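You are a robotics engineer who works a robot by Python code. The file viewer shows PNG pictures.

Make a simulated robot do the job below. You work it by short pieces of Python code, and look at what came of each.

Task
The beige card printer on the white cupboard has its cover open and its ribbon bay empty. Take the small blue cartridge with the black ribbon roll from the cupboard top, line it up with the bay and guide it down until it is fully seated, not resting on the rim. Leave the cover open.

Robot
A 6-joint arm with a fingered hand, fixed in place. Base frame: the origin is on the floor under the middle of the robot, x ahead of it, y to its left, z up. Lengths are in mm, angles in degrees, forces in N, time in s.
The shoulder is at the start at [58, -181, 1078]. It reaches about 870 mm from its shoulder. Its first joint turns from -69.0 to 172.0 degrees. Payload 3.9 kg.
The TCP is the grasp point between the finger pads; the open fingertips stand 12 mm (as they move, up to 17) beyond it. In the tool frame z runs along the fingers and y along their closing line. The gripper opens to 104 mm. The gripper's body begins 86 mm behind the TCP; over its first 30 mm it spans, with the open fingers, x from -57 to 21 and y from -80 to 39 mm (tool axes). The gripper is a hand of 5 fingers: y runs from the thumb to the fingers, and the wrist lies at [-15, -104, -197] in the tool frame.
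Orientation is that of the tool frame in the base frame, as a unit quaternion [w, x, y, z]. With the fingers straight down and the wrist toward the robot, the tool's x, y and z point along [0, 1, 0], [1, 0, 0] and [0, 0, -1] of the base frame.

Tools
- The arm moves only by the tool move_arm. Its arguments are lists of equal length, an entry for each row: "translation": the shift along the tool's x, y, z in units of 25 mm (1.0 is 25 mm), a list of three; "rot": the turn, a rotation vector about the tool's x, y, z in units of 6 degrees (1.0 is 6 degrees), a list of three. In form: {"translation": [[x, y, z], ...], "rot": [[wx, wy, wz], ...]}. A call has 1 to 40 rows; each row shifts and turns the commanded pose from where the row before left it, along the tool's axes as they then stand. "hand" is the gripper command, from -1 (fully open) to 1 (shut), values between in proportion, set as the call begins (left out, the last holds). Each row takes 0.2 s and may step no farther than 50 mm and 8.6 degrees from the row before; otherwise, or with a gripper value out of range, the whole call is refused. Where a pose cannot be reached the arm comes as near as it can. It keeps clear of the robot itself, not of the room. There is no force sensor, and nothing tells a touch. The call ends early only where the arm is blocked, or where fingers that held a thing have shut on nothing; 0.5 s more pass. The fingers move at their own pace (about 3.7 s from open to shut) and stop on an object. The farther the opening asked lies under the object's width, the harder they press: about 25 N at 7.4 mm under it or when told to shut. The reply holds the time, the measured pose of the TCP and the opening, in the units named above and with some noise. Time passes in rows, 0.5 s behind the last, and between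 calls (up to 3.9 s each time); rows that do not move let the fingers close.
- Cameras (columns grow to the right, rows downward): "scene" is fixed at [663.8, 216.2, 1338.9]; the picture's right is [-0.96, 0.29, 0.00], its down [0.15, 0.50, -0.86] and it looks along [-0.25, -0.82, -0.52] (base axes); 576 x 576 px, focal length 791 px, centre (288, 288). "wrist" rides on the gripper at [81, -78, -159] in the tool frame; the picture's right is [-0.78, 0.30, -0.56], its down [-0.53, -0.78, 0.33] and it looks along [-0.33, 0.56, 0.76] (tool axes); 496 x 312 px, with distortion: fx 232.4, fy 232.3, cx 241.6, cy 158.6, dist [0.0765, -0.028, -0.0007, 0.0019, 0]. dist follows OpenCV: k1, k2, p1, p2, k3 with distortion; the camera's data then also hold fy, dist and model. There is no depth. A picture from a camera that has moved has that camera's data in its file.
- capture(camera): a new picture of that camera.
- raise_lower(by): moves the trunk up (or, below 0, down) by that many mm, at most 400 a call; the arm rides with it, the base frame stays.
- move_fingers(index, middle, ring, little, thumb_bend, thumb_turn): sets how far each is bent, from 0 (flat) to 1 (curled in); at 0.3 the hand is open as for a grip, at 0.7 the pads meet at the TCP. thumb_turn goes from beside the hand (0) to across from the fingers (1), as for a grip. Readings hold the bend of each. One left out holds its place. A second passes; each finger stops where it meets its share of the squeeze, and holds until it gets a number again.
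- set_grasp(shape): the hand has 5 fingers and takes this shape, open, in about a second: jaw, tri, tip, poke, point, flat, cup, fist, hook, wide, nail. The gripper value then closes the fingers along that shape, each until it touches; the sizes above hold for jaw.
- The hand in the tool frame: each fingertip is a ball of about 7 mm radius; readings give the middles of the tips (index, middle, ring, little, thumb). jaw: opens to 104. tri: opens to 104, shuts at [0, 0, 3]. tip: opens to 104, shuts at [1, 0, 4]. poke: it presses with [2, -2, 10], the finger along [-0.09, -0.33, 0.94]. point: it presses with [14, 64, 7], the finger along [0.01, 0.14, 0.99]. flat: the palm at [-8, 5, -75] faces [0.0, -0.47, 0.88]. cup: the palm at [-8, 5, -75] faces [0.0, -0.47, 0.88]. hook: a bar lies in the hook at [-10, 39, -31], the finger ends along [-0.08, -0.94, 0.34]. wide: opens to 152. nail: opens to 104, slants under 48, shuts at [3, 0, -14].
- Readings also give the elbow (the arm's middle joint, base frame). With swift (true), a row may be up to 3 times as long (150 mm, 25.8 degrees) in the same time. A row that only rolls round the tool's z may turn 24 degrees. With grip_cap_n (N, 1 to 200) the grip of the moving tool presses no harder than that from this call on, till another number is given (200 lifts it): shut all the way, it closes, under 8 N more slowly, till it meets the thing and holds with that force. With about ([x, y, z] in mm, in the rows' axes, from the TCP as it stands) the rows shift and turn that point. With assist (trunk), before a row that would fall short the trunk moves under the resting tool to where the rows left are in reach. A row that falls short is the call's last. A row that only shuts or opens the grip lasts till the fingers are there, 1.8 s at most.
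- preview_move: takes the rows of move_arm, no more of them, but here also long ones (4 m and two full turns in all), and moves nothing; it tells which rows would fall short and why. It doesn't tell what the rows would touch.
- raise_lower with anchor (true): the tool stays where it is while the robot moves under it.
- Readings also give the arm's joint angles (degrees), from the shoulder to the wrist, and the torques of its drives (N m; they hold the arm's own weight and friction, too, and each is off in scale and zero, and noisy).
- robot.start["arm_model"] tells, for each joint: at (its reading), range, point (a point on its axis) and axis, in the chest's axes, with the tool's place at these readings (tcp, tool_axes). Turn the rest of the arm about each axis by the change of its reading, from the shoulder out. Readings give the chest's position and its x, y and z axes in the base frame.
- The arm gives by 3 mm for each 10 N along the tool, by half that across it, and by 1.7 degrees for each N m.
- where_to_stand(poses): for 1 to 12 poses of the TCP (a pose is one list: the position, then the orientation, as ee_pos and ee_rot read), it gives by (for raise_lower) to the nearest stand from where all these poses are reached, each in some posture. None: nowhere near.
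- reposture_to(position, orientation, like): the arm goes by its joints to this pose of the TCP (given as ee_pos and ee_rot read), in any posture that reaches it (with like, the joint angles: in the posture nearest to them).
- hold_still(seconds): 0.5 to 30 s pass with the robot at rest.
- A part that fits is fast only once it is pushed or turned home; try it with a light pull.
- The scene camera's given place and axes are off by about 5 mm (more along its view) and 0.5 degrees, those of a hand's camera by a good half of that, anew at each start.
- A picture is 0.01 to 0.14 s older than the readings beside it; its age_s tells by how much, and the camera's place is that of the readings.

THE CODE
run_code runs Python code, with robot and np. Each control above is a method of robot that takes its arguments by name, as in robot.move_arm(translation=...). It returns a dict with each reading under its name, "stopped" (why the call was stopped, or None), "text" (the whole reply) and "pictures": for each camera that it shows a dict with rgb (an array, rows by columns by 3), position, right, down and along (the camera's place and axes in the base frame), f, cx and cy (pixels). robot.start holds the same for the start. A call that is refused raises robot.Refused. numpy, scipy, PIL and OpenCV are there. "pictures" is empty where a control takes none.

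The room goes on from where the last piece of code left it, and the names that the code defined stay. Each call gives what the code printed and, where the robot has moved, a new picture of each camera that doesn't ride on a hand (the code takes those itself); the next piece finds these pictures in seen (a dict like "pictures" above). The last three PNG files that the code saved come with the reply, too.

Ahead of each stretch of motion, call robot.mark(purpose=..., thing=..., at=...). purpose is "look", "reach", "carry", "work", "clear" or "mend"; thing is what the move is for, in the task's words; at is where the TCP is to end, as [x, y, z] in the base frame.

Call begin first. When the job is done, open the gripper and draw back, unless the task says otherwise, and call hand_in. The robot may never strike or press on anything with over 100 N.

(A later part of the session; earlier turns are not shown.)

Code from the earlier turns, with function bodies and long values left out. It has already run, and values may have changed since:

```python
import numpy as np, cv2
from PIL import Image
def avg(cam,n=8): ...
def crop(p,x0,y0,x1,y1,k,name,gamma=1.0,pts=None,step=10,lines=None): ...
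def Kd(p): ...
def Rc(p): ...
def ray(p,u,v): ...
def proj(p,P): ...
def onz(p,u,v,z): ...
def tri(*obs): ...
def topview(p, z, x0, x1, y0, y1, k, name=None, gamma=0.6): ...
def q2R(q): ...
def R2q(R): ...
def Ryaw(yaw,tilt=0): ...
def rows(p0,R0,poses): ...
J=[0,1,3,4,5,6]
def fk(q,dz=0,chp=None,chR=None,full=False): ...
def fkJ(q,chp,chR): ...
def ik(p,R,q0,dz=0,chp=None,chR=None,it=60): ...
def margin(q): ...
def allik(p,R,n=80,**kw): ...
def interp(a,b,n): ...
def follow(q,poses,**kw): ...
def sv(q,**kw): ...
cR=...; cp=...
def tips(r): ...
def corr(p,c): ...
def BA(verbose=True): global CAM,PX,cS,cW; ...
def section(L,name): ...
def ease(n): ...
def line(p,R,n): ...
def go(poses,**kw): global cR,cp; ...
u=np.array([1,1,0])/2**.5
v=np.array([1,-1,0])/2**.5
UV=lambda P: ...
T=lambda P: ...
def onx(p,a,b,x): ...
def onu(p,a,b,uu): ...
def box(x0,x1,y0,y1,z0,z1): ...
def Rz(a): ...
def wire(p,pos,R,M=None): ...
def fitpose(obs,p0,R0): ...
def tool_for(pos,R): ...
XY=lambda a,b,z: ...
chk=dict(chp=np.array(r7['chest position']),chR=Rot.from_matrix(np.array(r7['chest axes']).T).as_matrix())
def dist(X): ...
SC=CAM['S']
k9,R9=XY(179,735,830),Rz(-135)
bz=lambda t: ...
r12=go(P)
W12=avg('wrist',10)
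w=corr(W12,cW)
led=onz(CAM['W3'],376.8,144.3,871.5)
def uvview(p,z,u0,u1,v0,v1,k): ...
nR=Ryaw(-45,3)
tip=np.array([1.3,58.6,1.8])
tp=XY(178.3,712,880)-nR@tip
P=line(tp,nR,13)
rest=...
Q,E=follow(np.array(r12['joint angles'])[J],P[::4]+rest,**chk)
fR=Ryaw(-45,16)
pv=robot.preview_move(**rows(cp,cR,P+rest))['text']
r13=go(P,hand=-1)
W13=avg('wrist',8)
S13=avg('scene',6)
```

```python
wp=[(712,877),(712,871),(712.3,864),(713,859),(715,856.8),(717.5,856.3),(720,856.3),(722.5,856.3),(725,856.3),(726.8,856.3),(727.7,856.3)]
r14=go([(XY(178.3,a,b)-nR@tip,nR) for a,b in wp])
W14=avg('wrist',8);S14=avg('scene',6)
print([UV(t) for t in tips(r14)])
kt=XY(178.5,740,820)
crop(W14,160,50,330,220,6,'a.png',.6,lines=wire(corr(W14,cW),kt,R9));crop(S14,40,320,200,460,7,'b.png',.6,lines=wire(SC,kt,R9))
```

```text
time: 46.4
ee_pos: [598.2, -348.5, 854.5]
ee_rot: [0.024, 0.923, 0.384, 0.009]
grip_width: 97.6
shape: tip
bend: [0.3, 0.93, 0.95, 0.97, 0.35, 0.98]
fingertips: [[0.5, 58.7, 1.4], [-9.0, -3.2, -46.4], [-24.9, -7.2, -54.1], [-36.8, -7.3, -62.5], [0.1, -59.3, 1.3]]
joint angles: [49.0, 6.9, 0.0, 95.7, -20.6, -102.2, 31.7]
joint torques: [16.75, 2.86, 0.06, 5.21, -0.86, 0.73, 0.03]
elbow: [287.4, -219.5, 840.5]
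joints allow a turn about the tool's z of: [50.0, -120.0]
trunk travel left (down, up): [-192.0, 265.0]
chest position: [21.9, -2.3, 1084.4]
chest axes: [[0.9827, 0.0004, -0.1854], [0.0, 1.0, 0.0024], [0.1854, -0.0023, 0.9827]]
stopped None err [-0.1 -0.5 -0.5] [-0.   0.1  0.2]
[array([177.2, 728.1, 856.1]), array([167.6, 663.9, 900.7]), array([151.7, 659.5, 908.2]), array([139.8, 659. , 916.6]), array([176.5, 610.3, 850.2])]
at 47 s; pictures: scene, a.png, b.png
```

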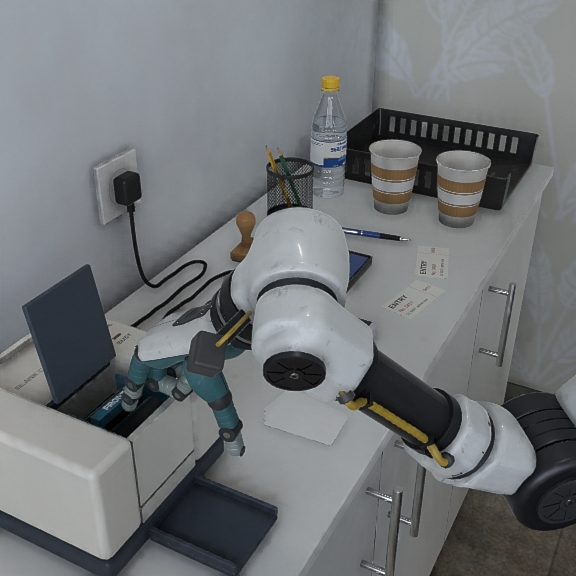

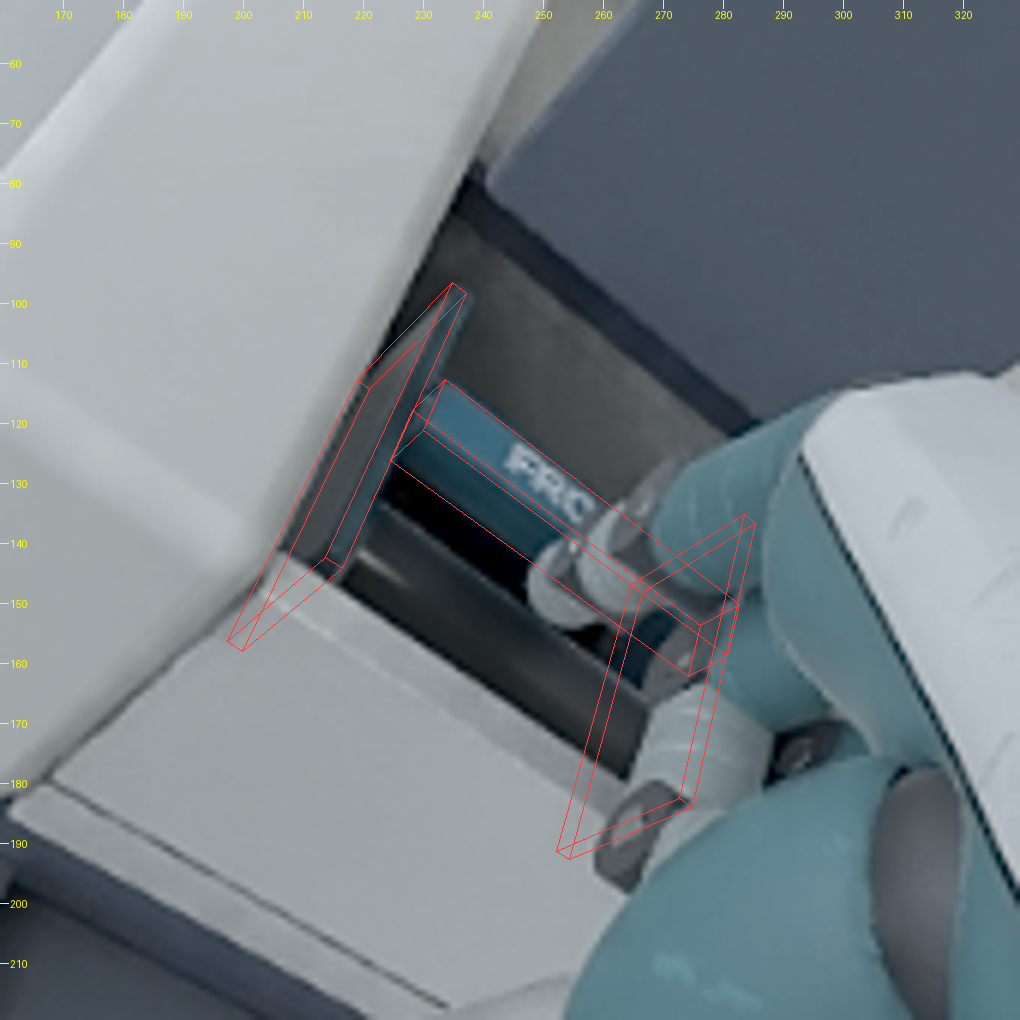

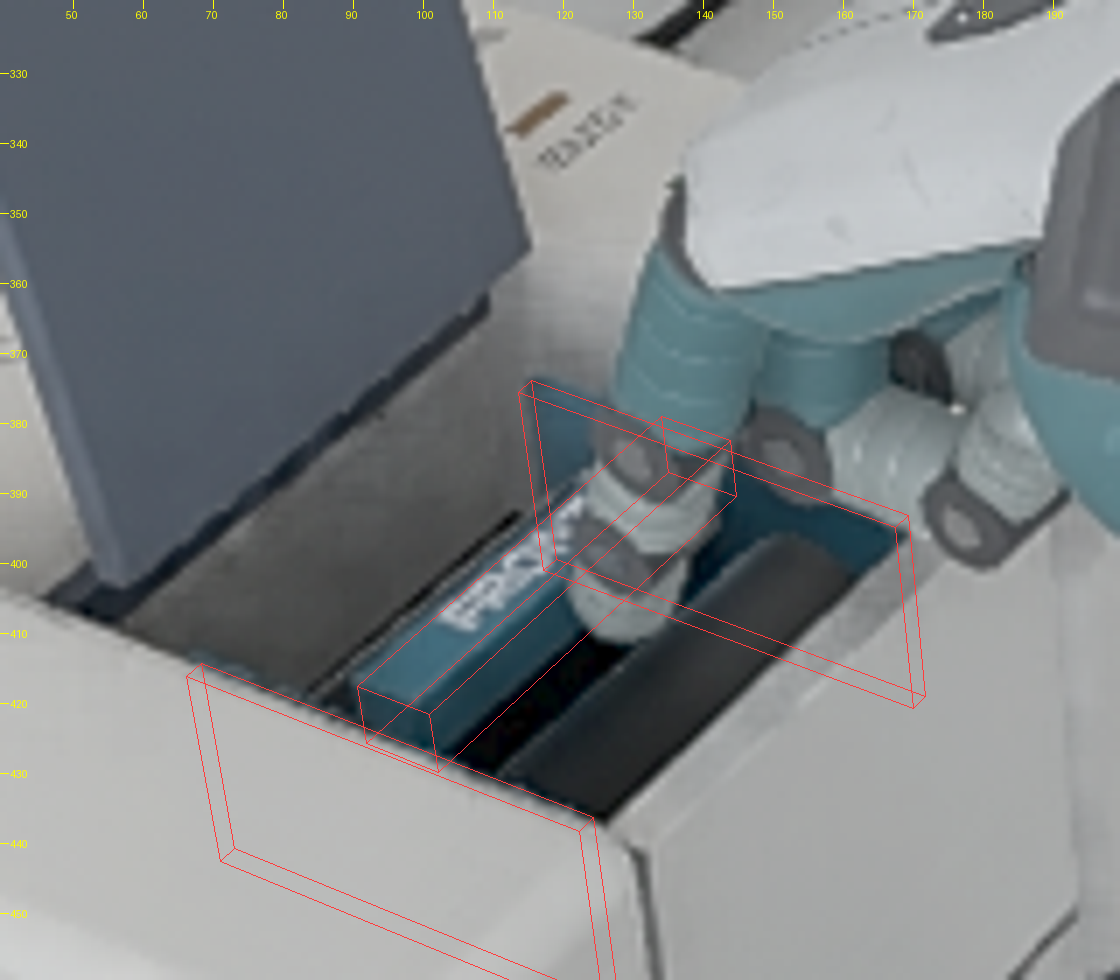

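```python
wp=[(725,857),(721.5,861),(718.5,870),(715.5,884),(711,903),(705,924),(699,944),(693,961),(688.5,974),(686,982),(685,985)]
P=[]
for a,b in wp:
    t=np.clip((b-870)/115,0,1);R=Ryaw(-45,3+13*t);P.append((XY(178.3-3.3*t,a,b)-R@tip,R))
pv=robot.preview_move(**rows(cp,cR,P))['text'];print(pv);assert pv.startswith('every')
robot.mark(purpose='clear',thing='blue ribbon cartridge',at=[float(x) for x in P[-1][0]])
r15=go(P)
W15=avg('wrist',10);S15=avg('scene',8)
w=corr(W15,cW);c=proj(w,kt+[0,0,30])[0].astype(int)
crop(W15,c[0]-55,c[1]-55,c[0]+55,c[1]+55,9,'a.png',.6);crop(S15,40,320,200,460,7,'b.png',.6);crop(W15,c[0]-55,c[1]-55,c[0]+55,c[1]+55,9,'c.png',.6,lines=wire(w,kt,R9))
```

```text
every row is in reach
fingertips at the last pose, as now bent (base frame): [[608.0, -361.0, 985.0], [550.0, -316.0, 1015.0], [534.0, -323.0, 1021.0], [523.0, -329.0, 1028.0], [527.0, -281.0, 953.0]]
time: 51.6
ee_pos: [565.1, -320.7, 970.6]
ee_rot: [0.127, 0.915, 0.38, 0.054]
grip_width: 97.6
shape: tip
bend: [0.3, 0.93, 0.95, 0.97, 0.35, 0.98]
fingertips: [[0.5, 58.7, 1.4], [-9.0, -3.2, -46.4], [-24.9, -7.2, -54.1], [-36.8, -7.3, -62.5], [0.1, -59.3, 1.3]]
joint angles: [54.7, -2.4, 0.0, 108.7, -38.3, -105.5, 19.0]
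joint torques: [15.96, 0.72, 0.05, 3.99, -0.64, 0.81, 0.07]
elbow: [310.8, -167.8, 863.0]
joints allow a turn about the tool's z of: [50.0, -100.0]
trunk travel left (down, up): [-192.0, 265.0]
chest position: [21.6, -2.7, 1083.9]
chest axes: [[0.9827, 0.0003, -0.1853], [0.0, 1.0, 0.0019], [0.1853, -0.0019, 0.9827]]
stopped None err [-1.9  0.7  0. ] [0.2 0.  0.1]
at 52 s; pictures: scene, a.png, b.png, c.png
```

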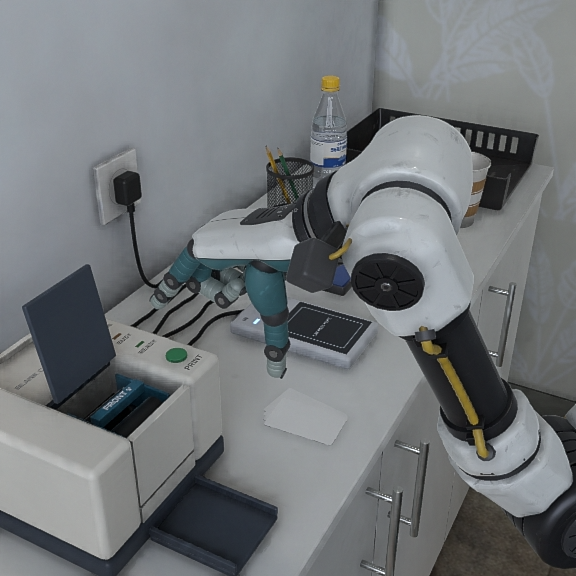

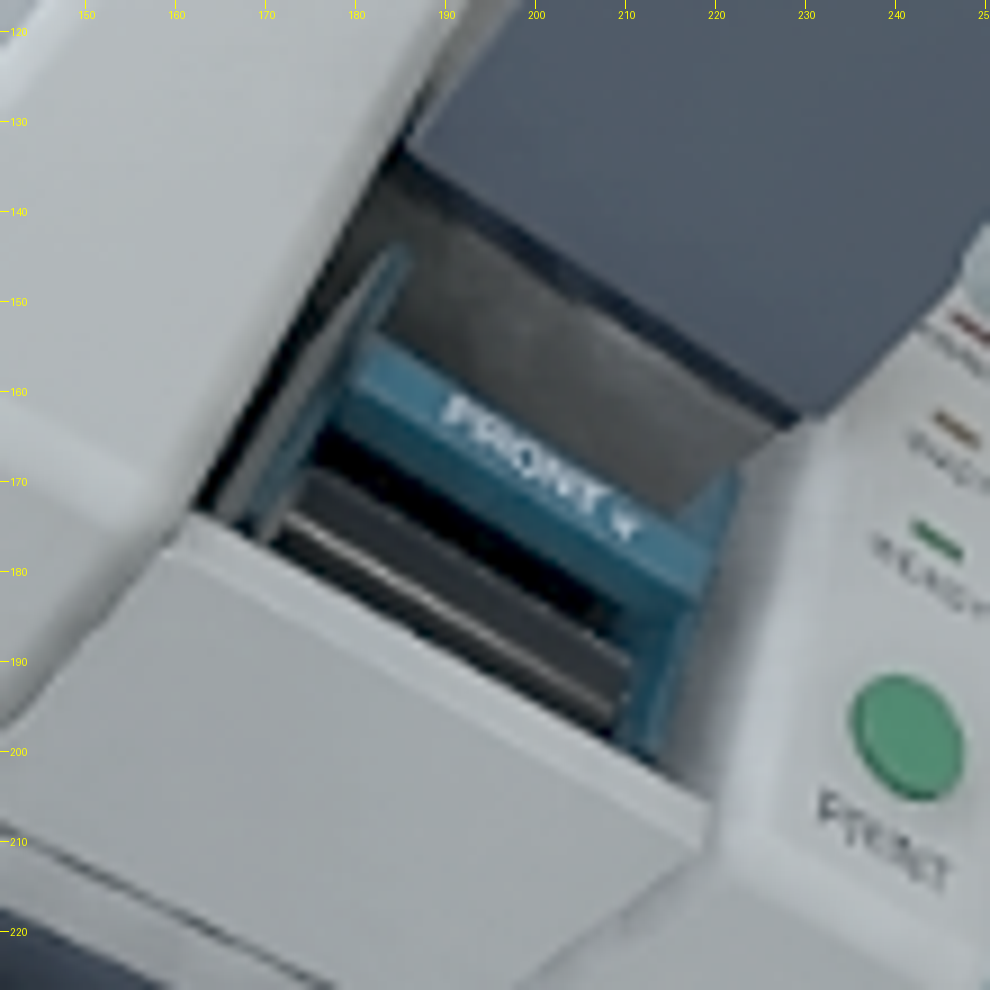

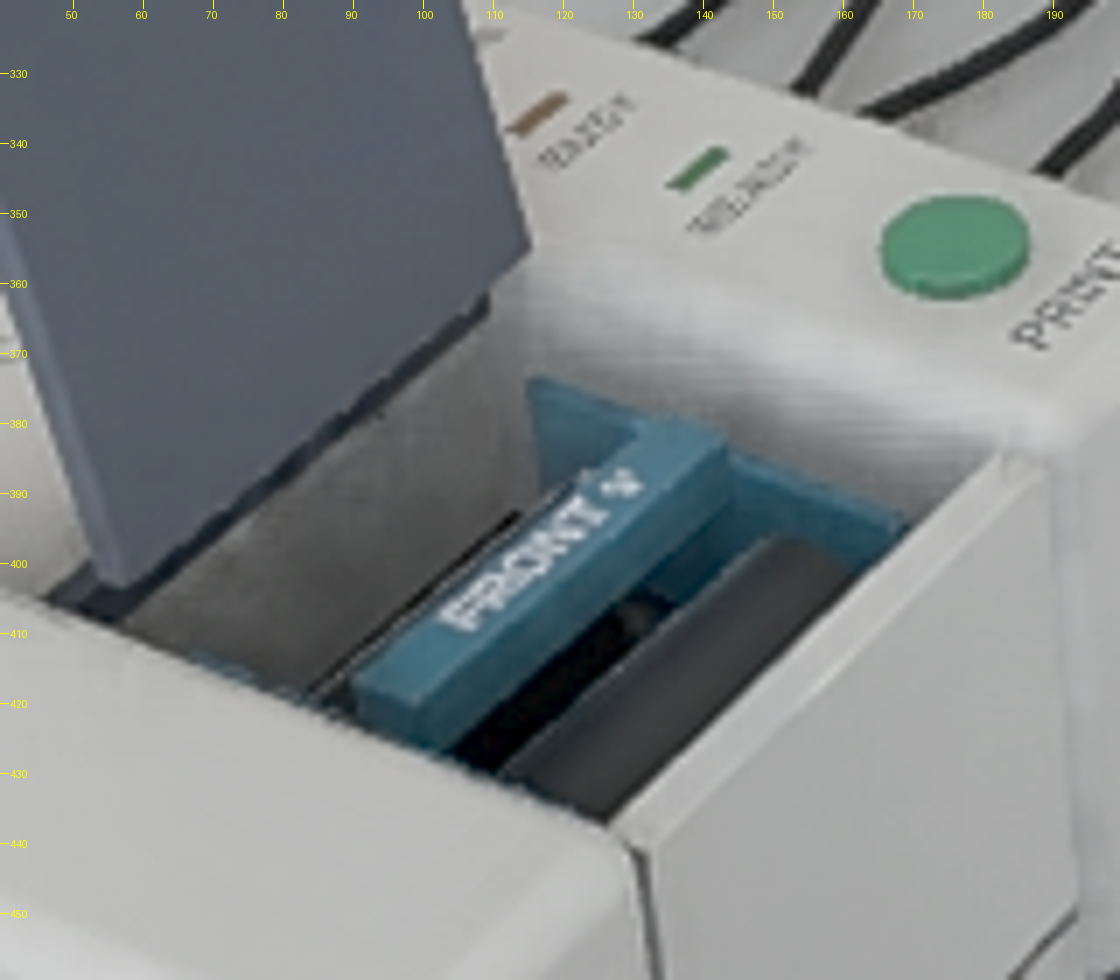

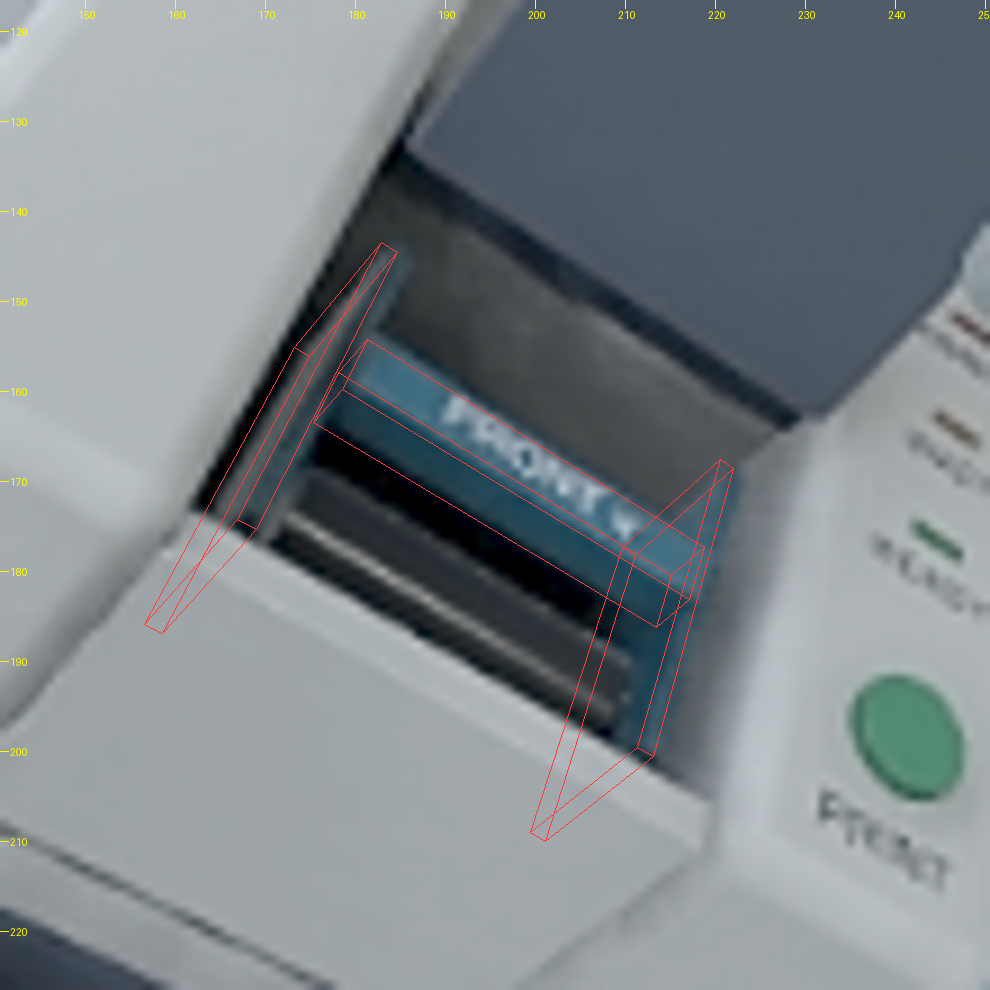

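Request:
hand_in()

```text
Handed in.
```

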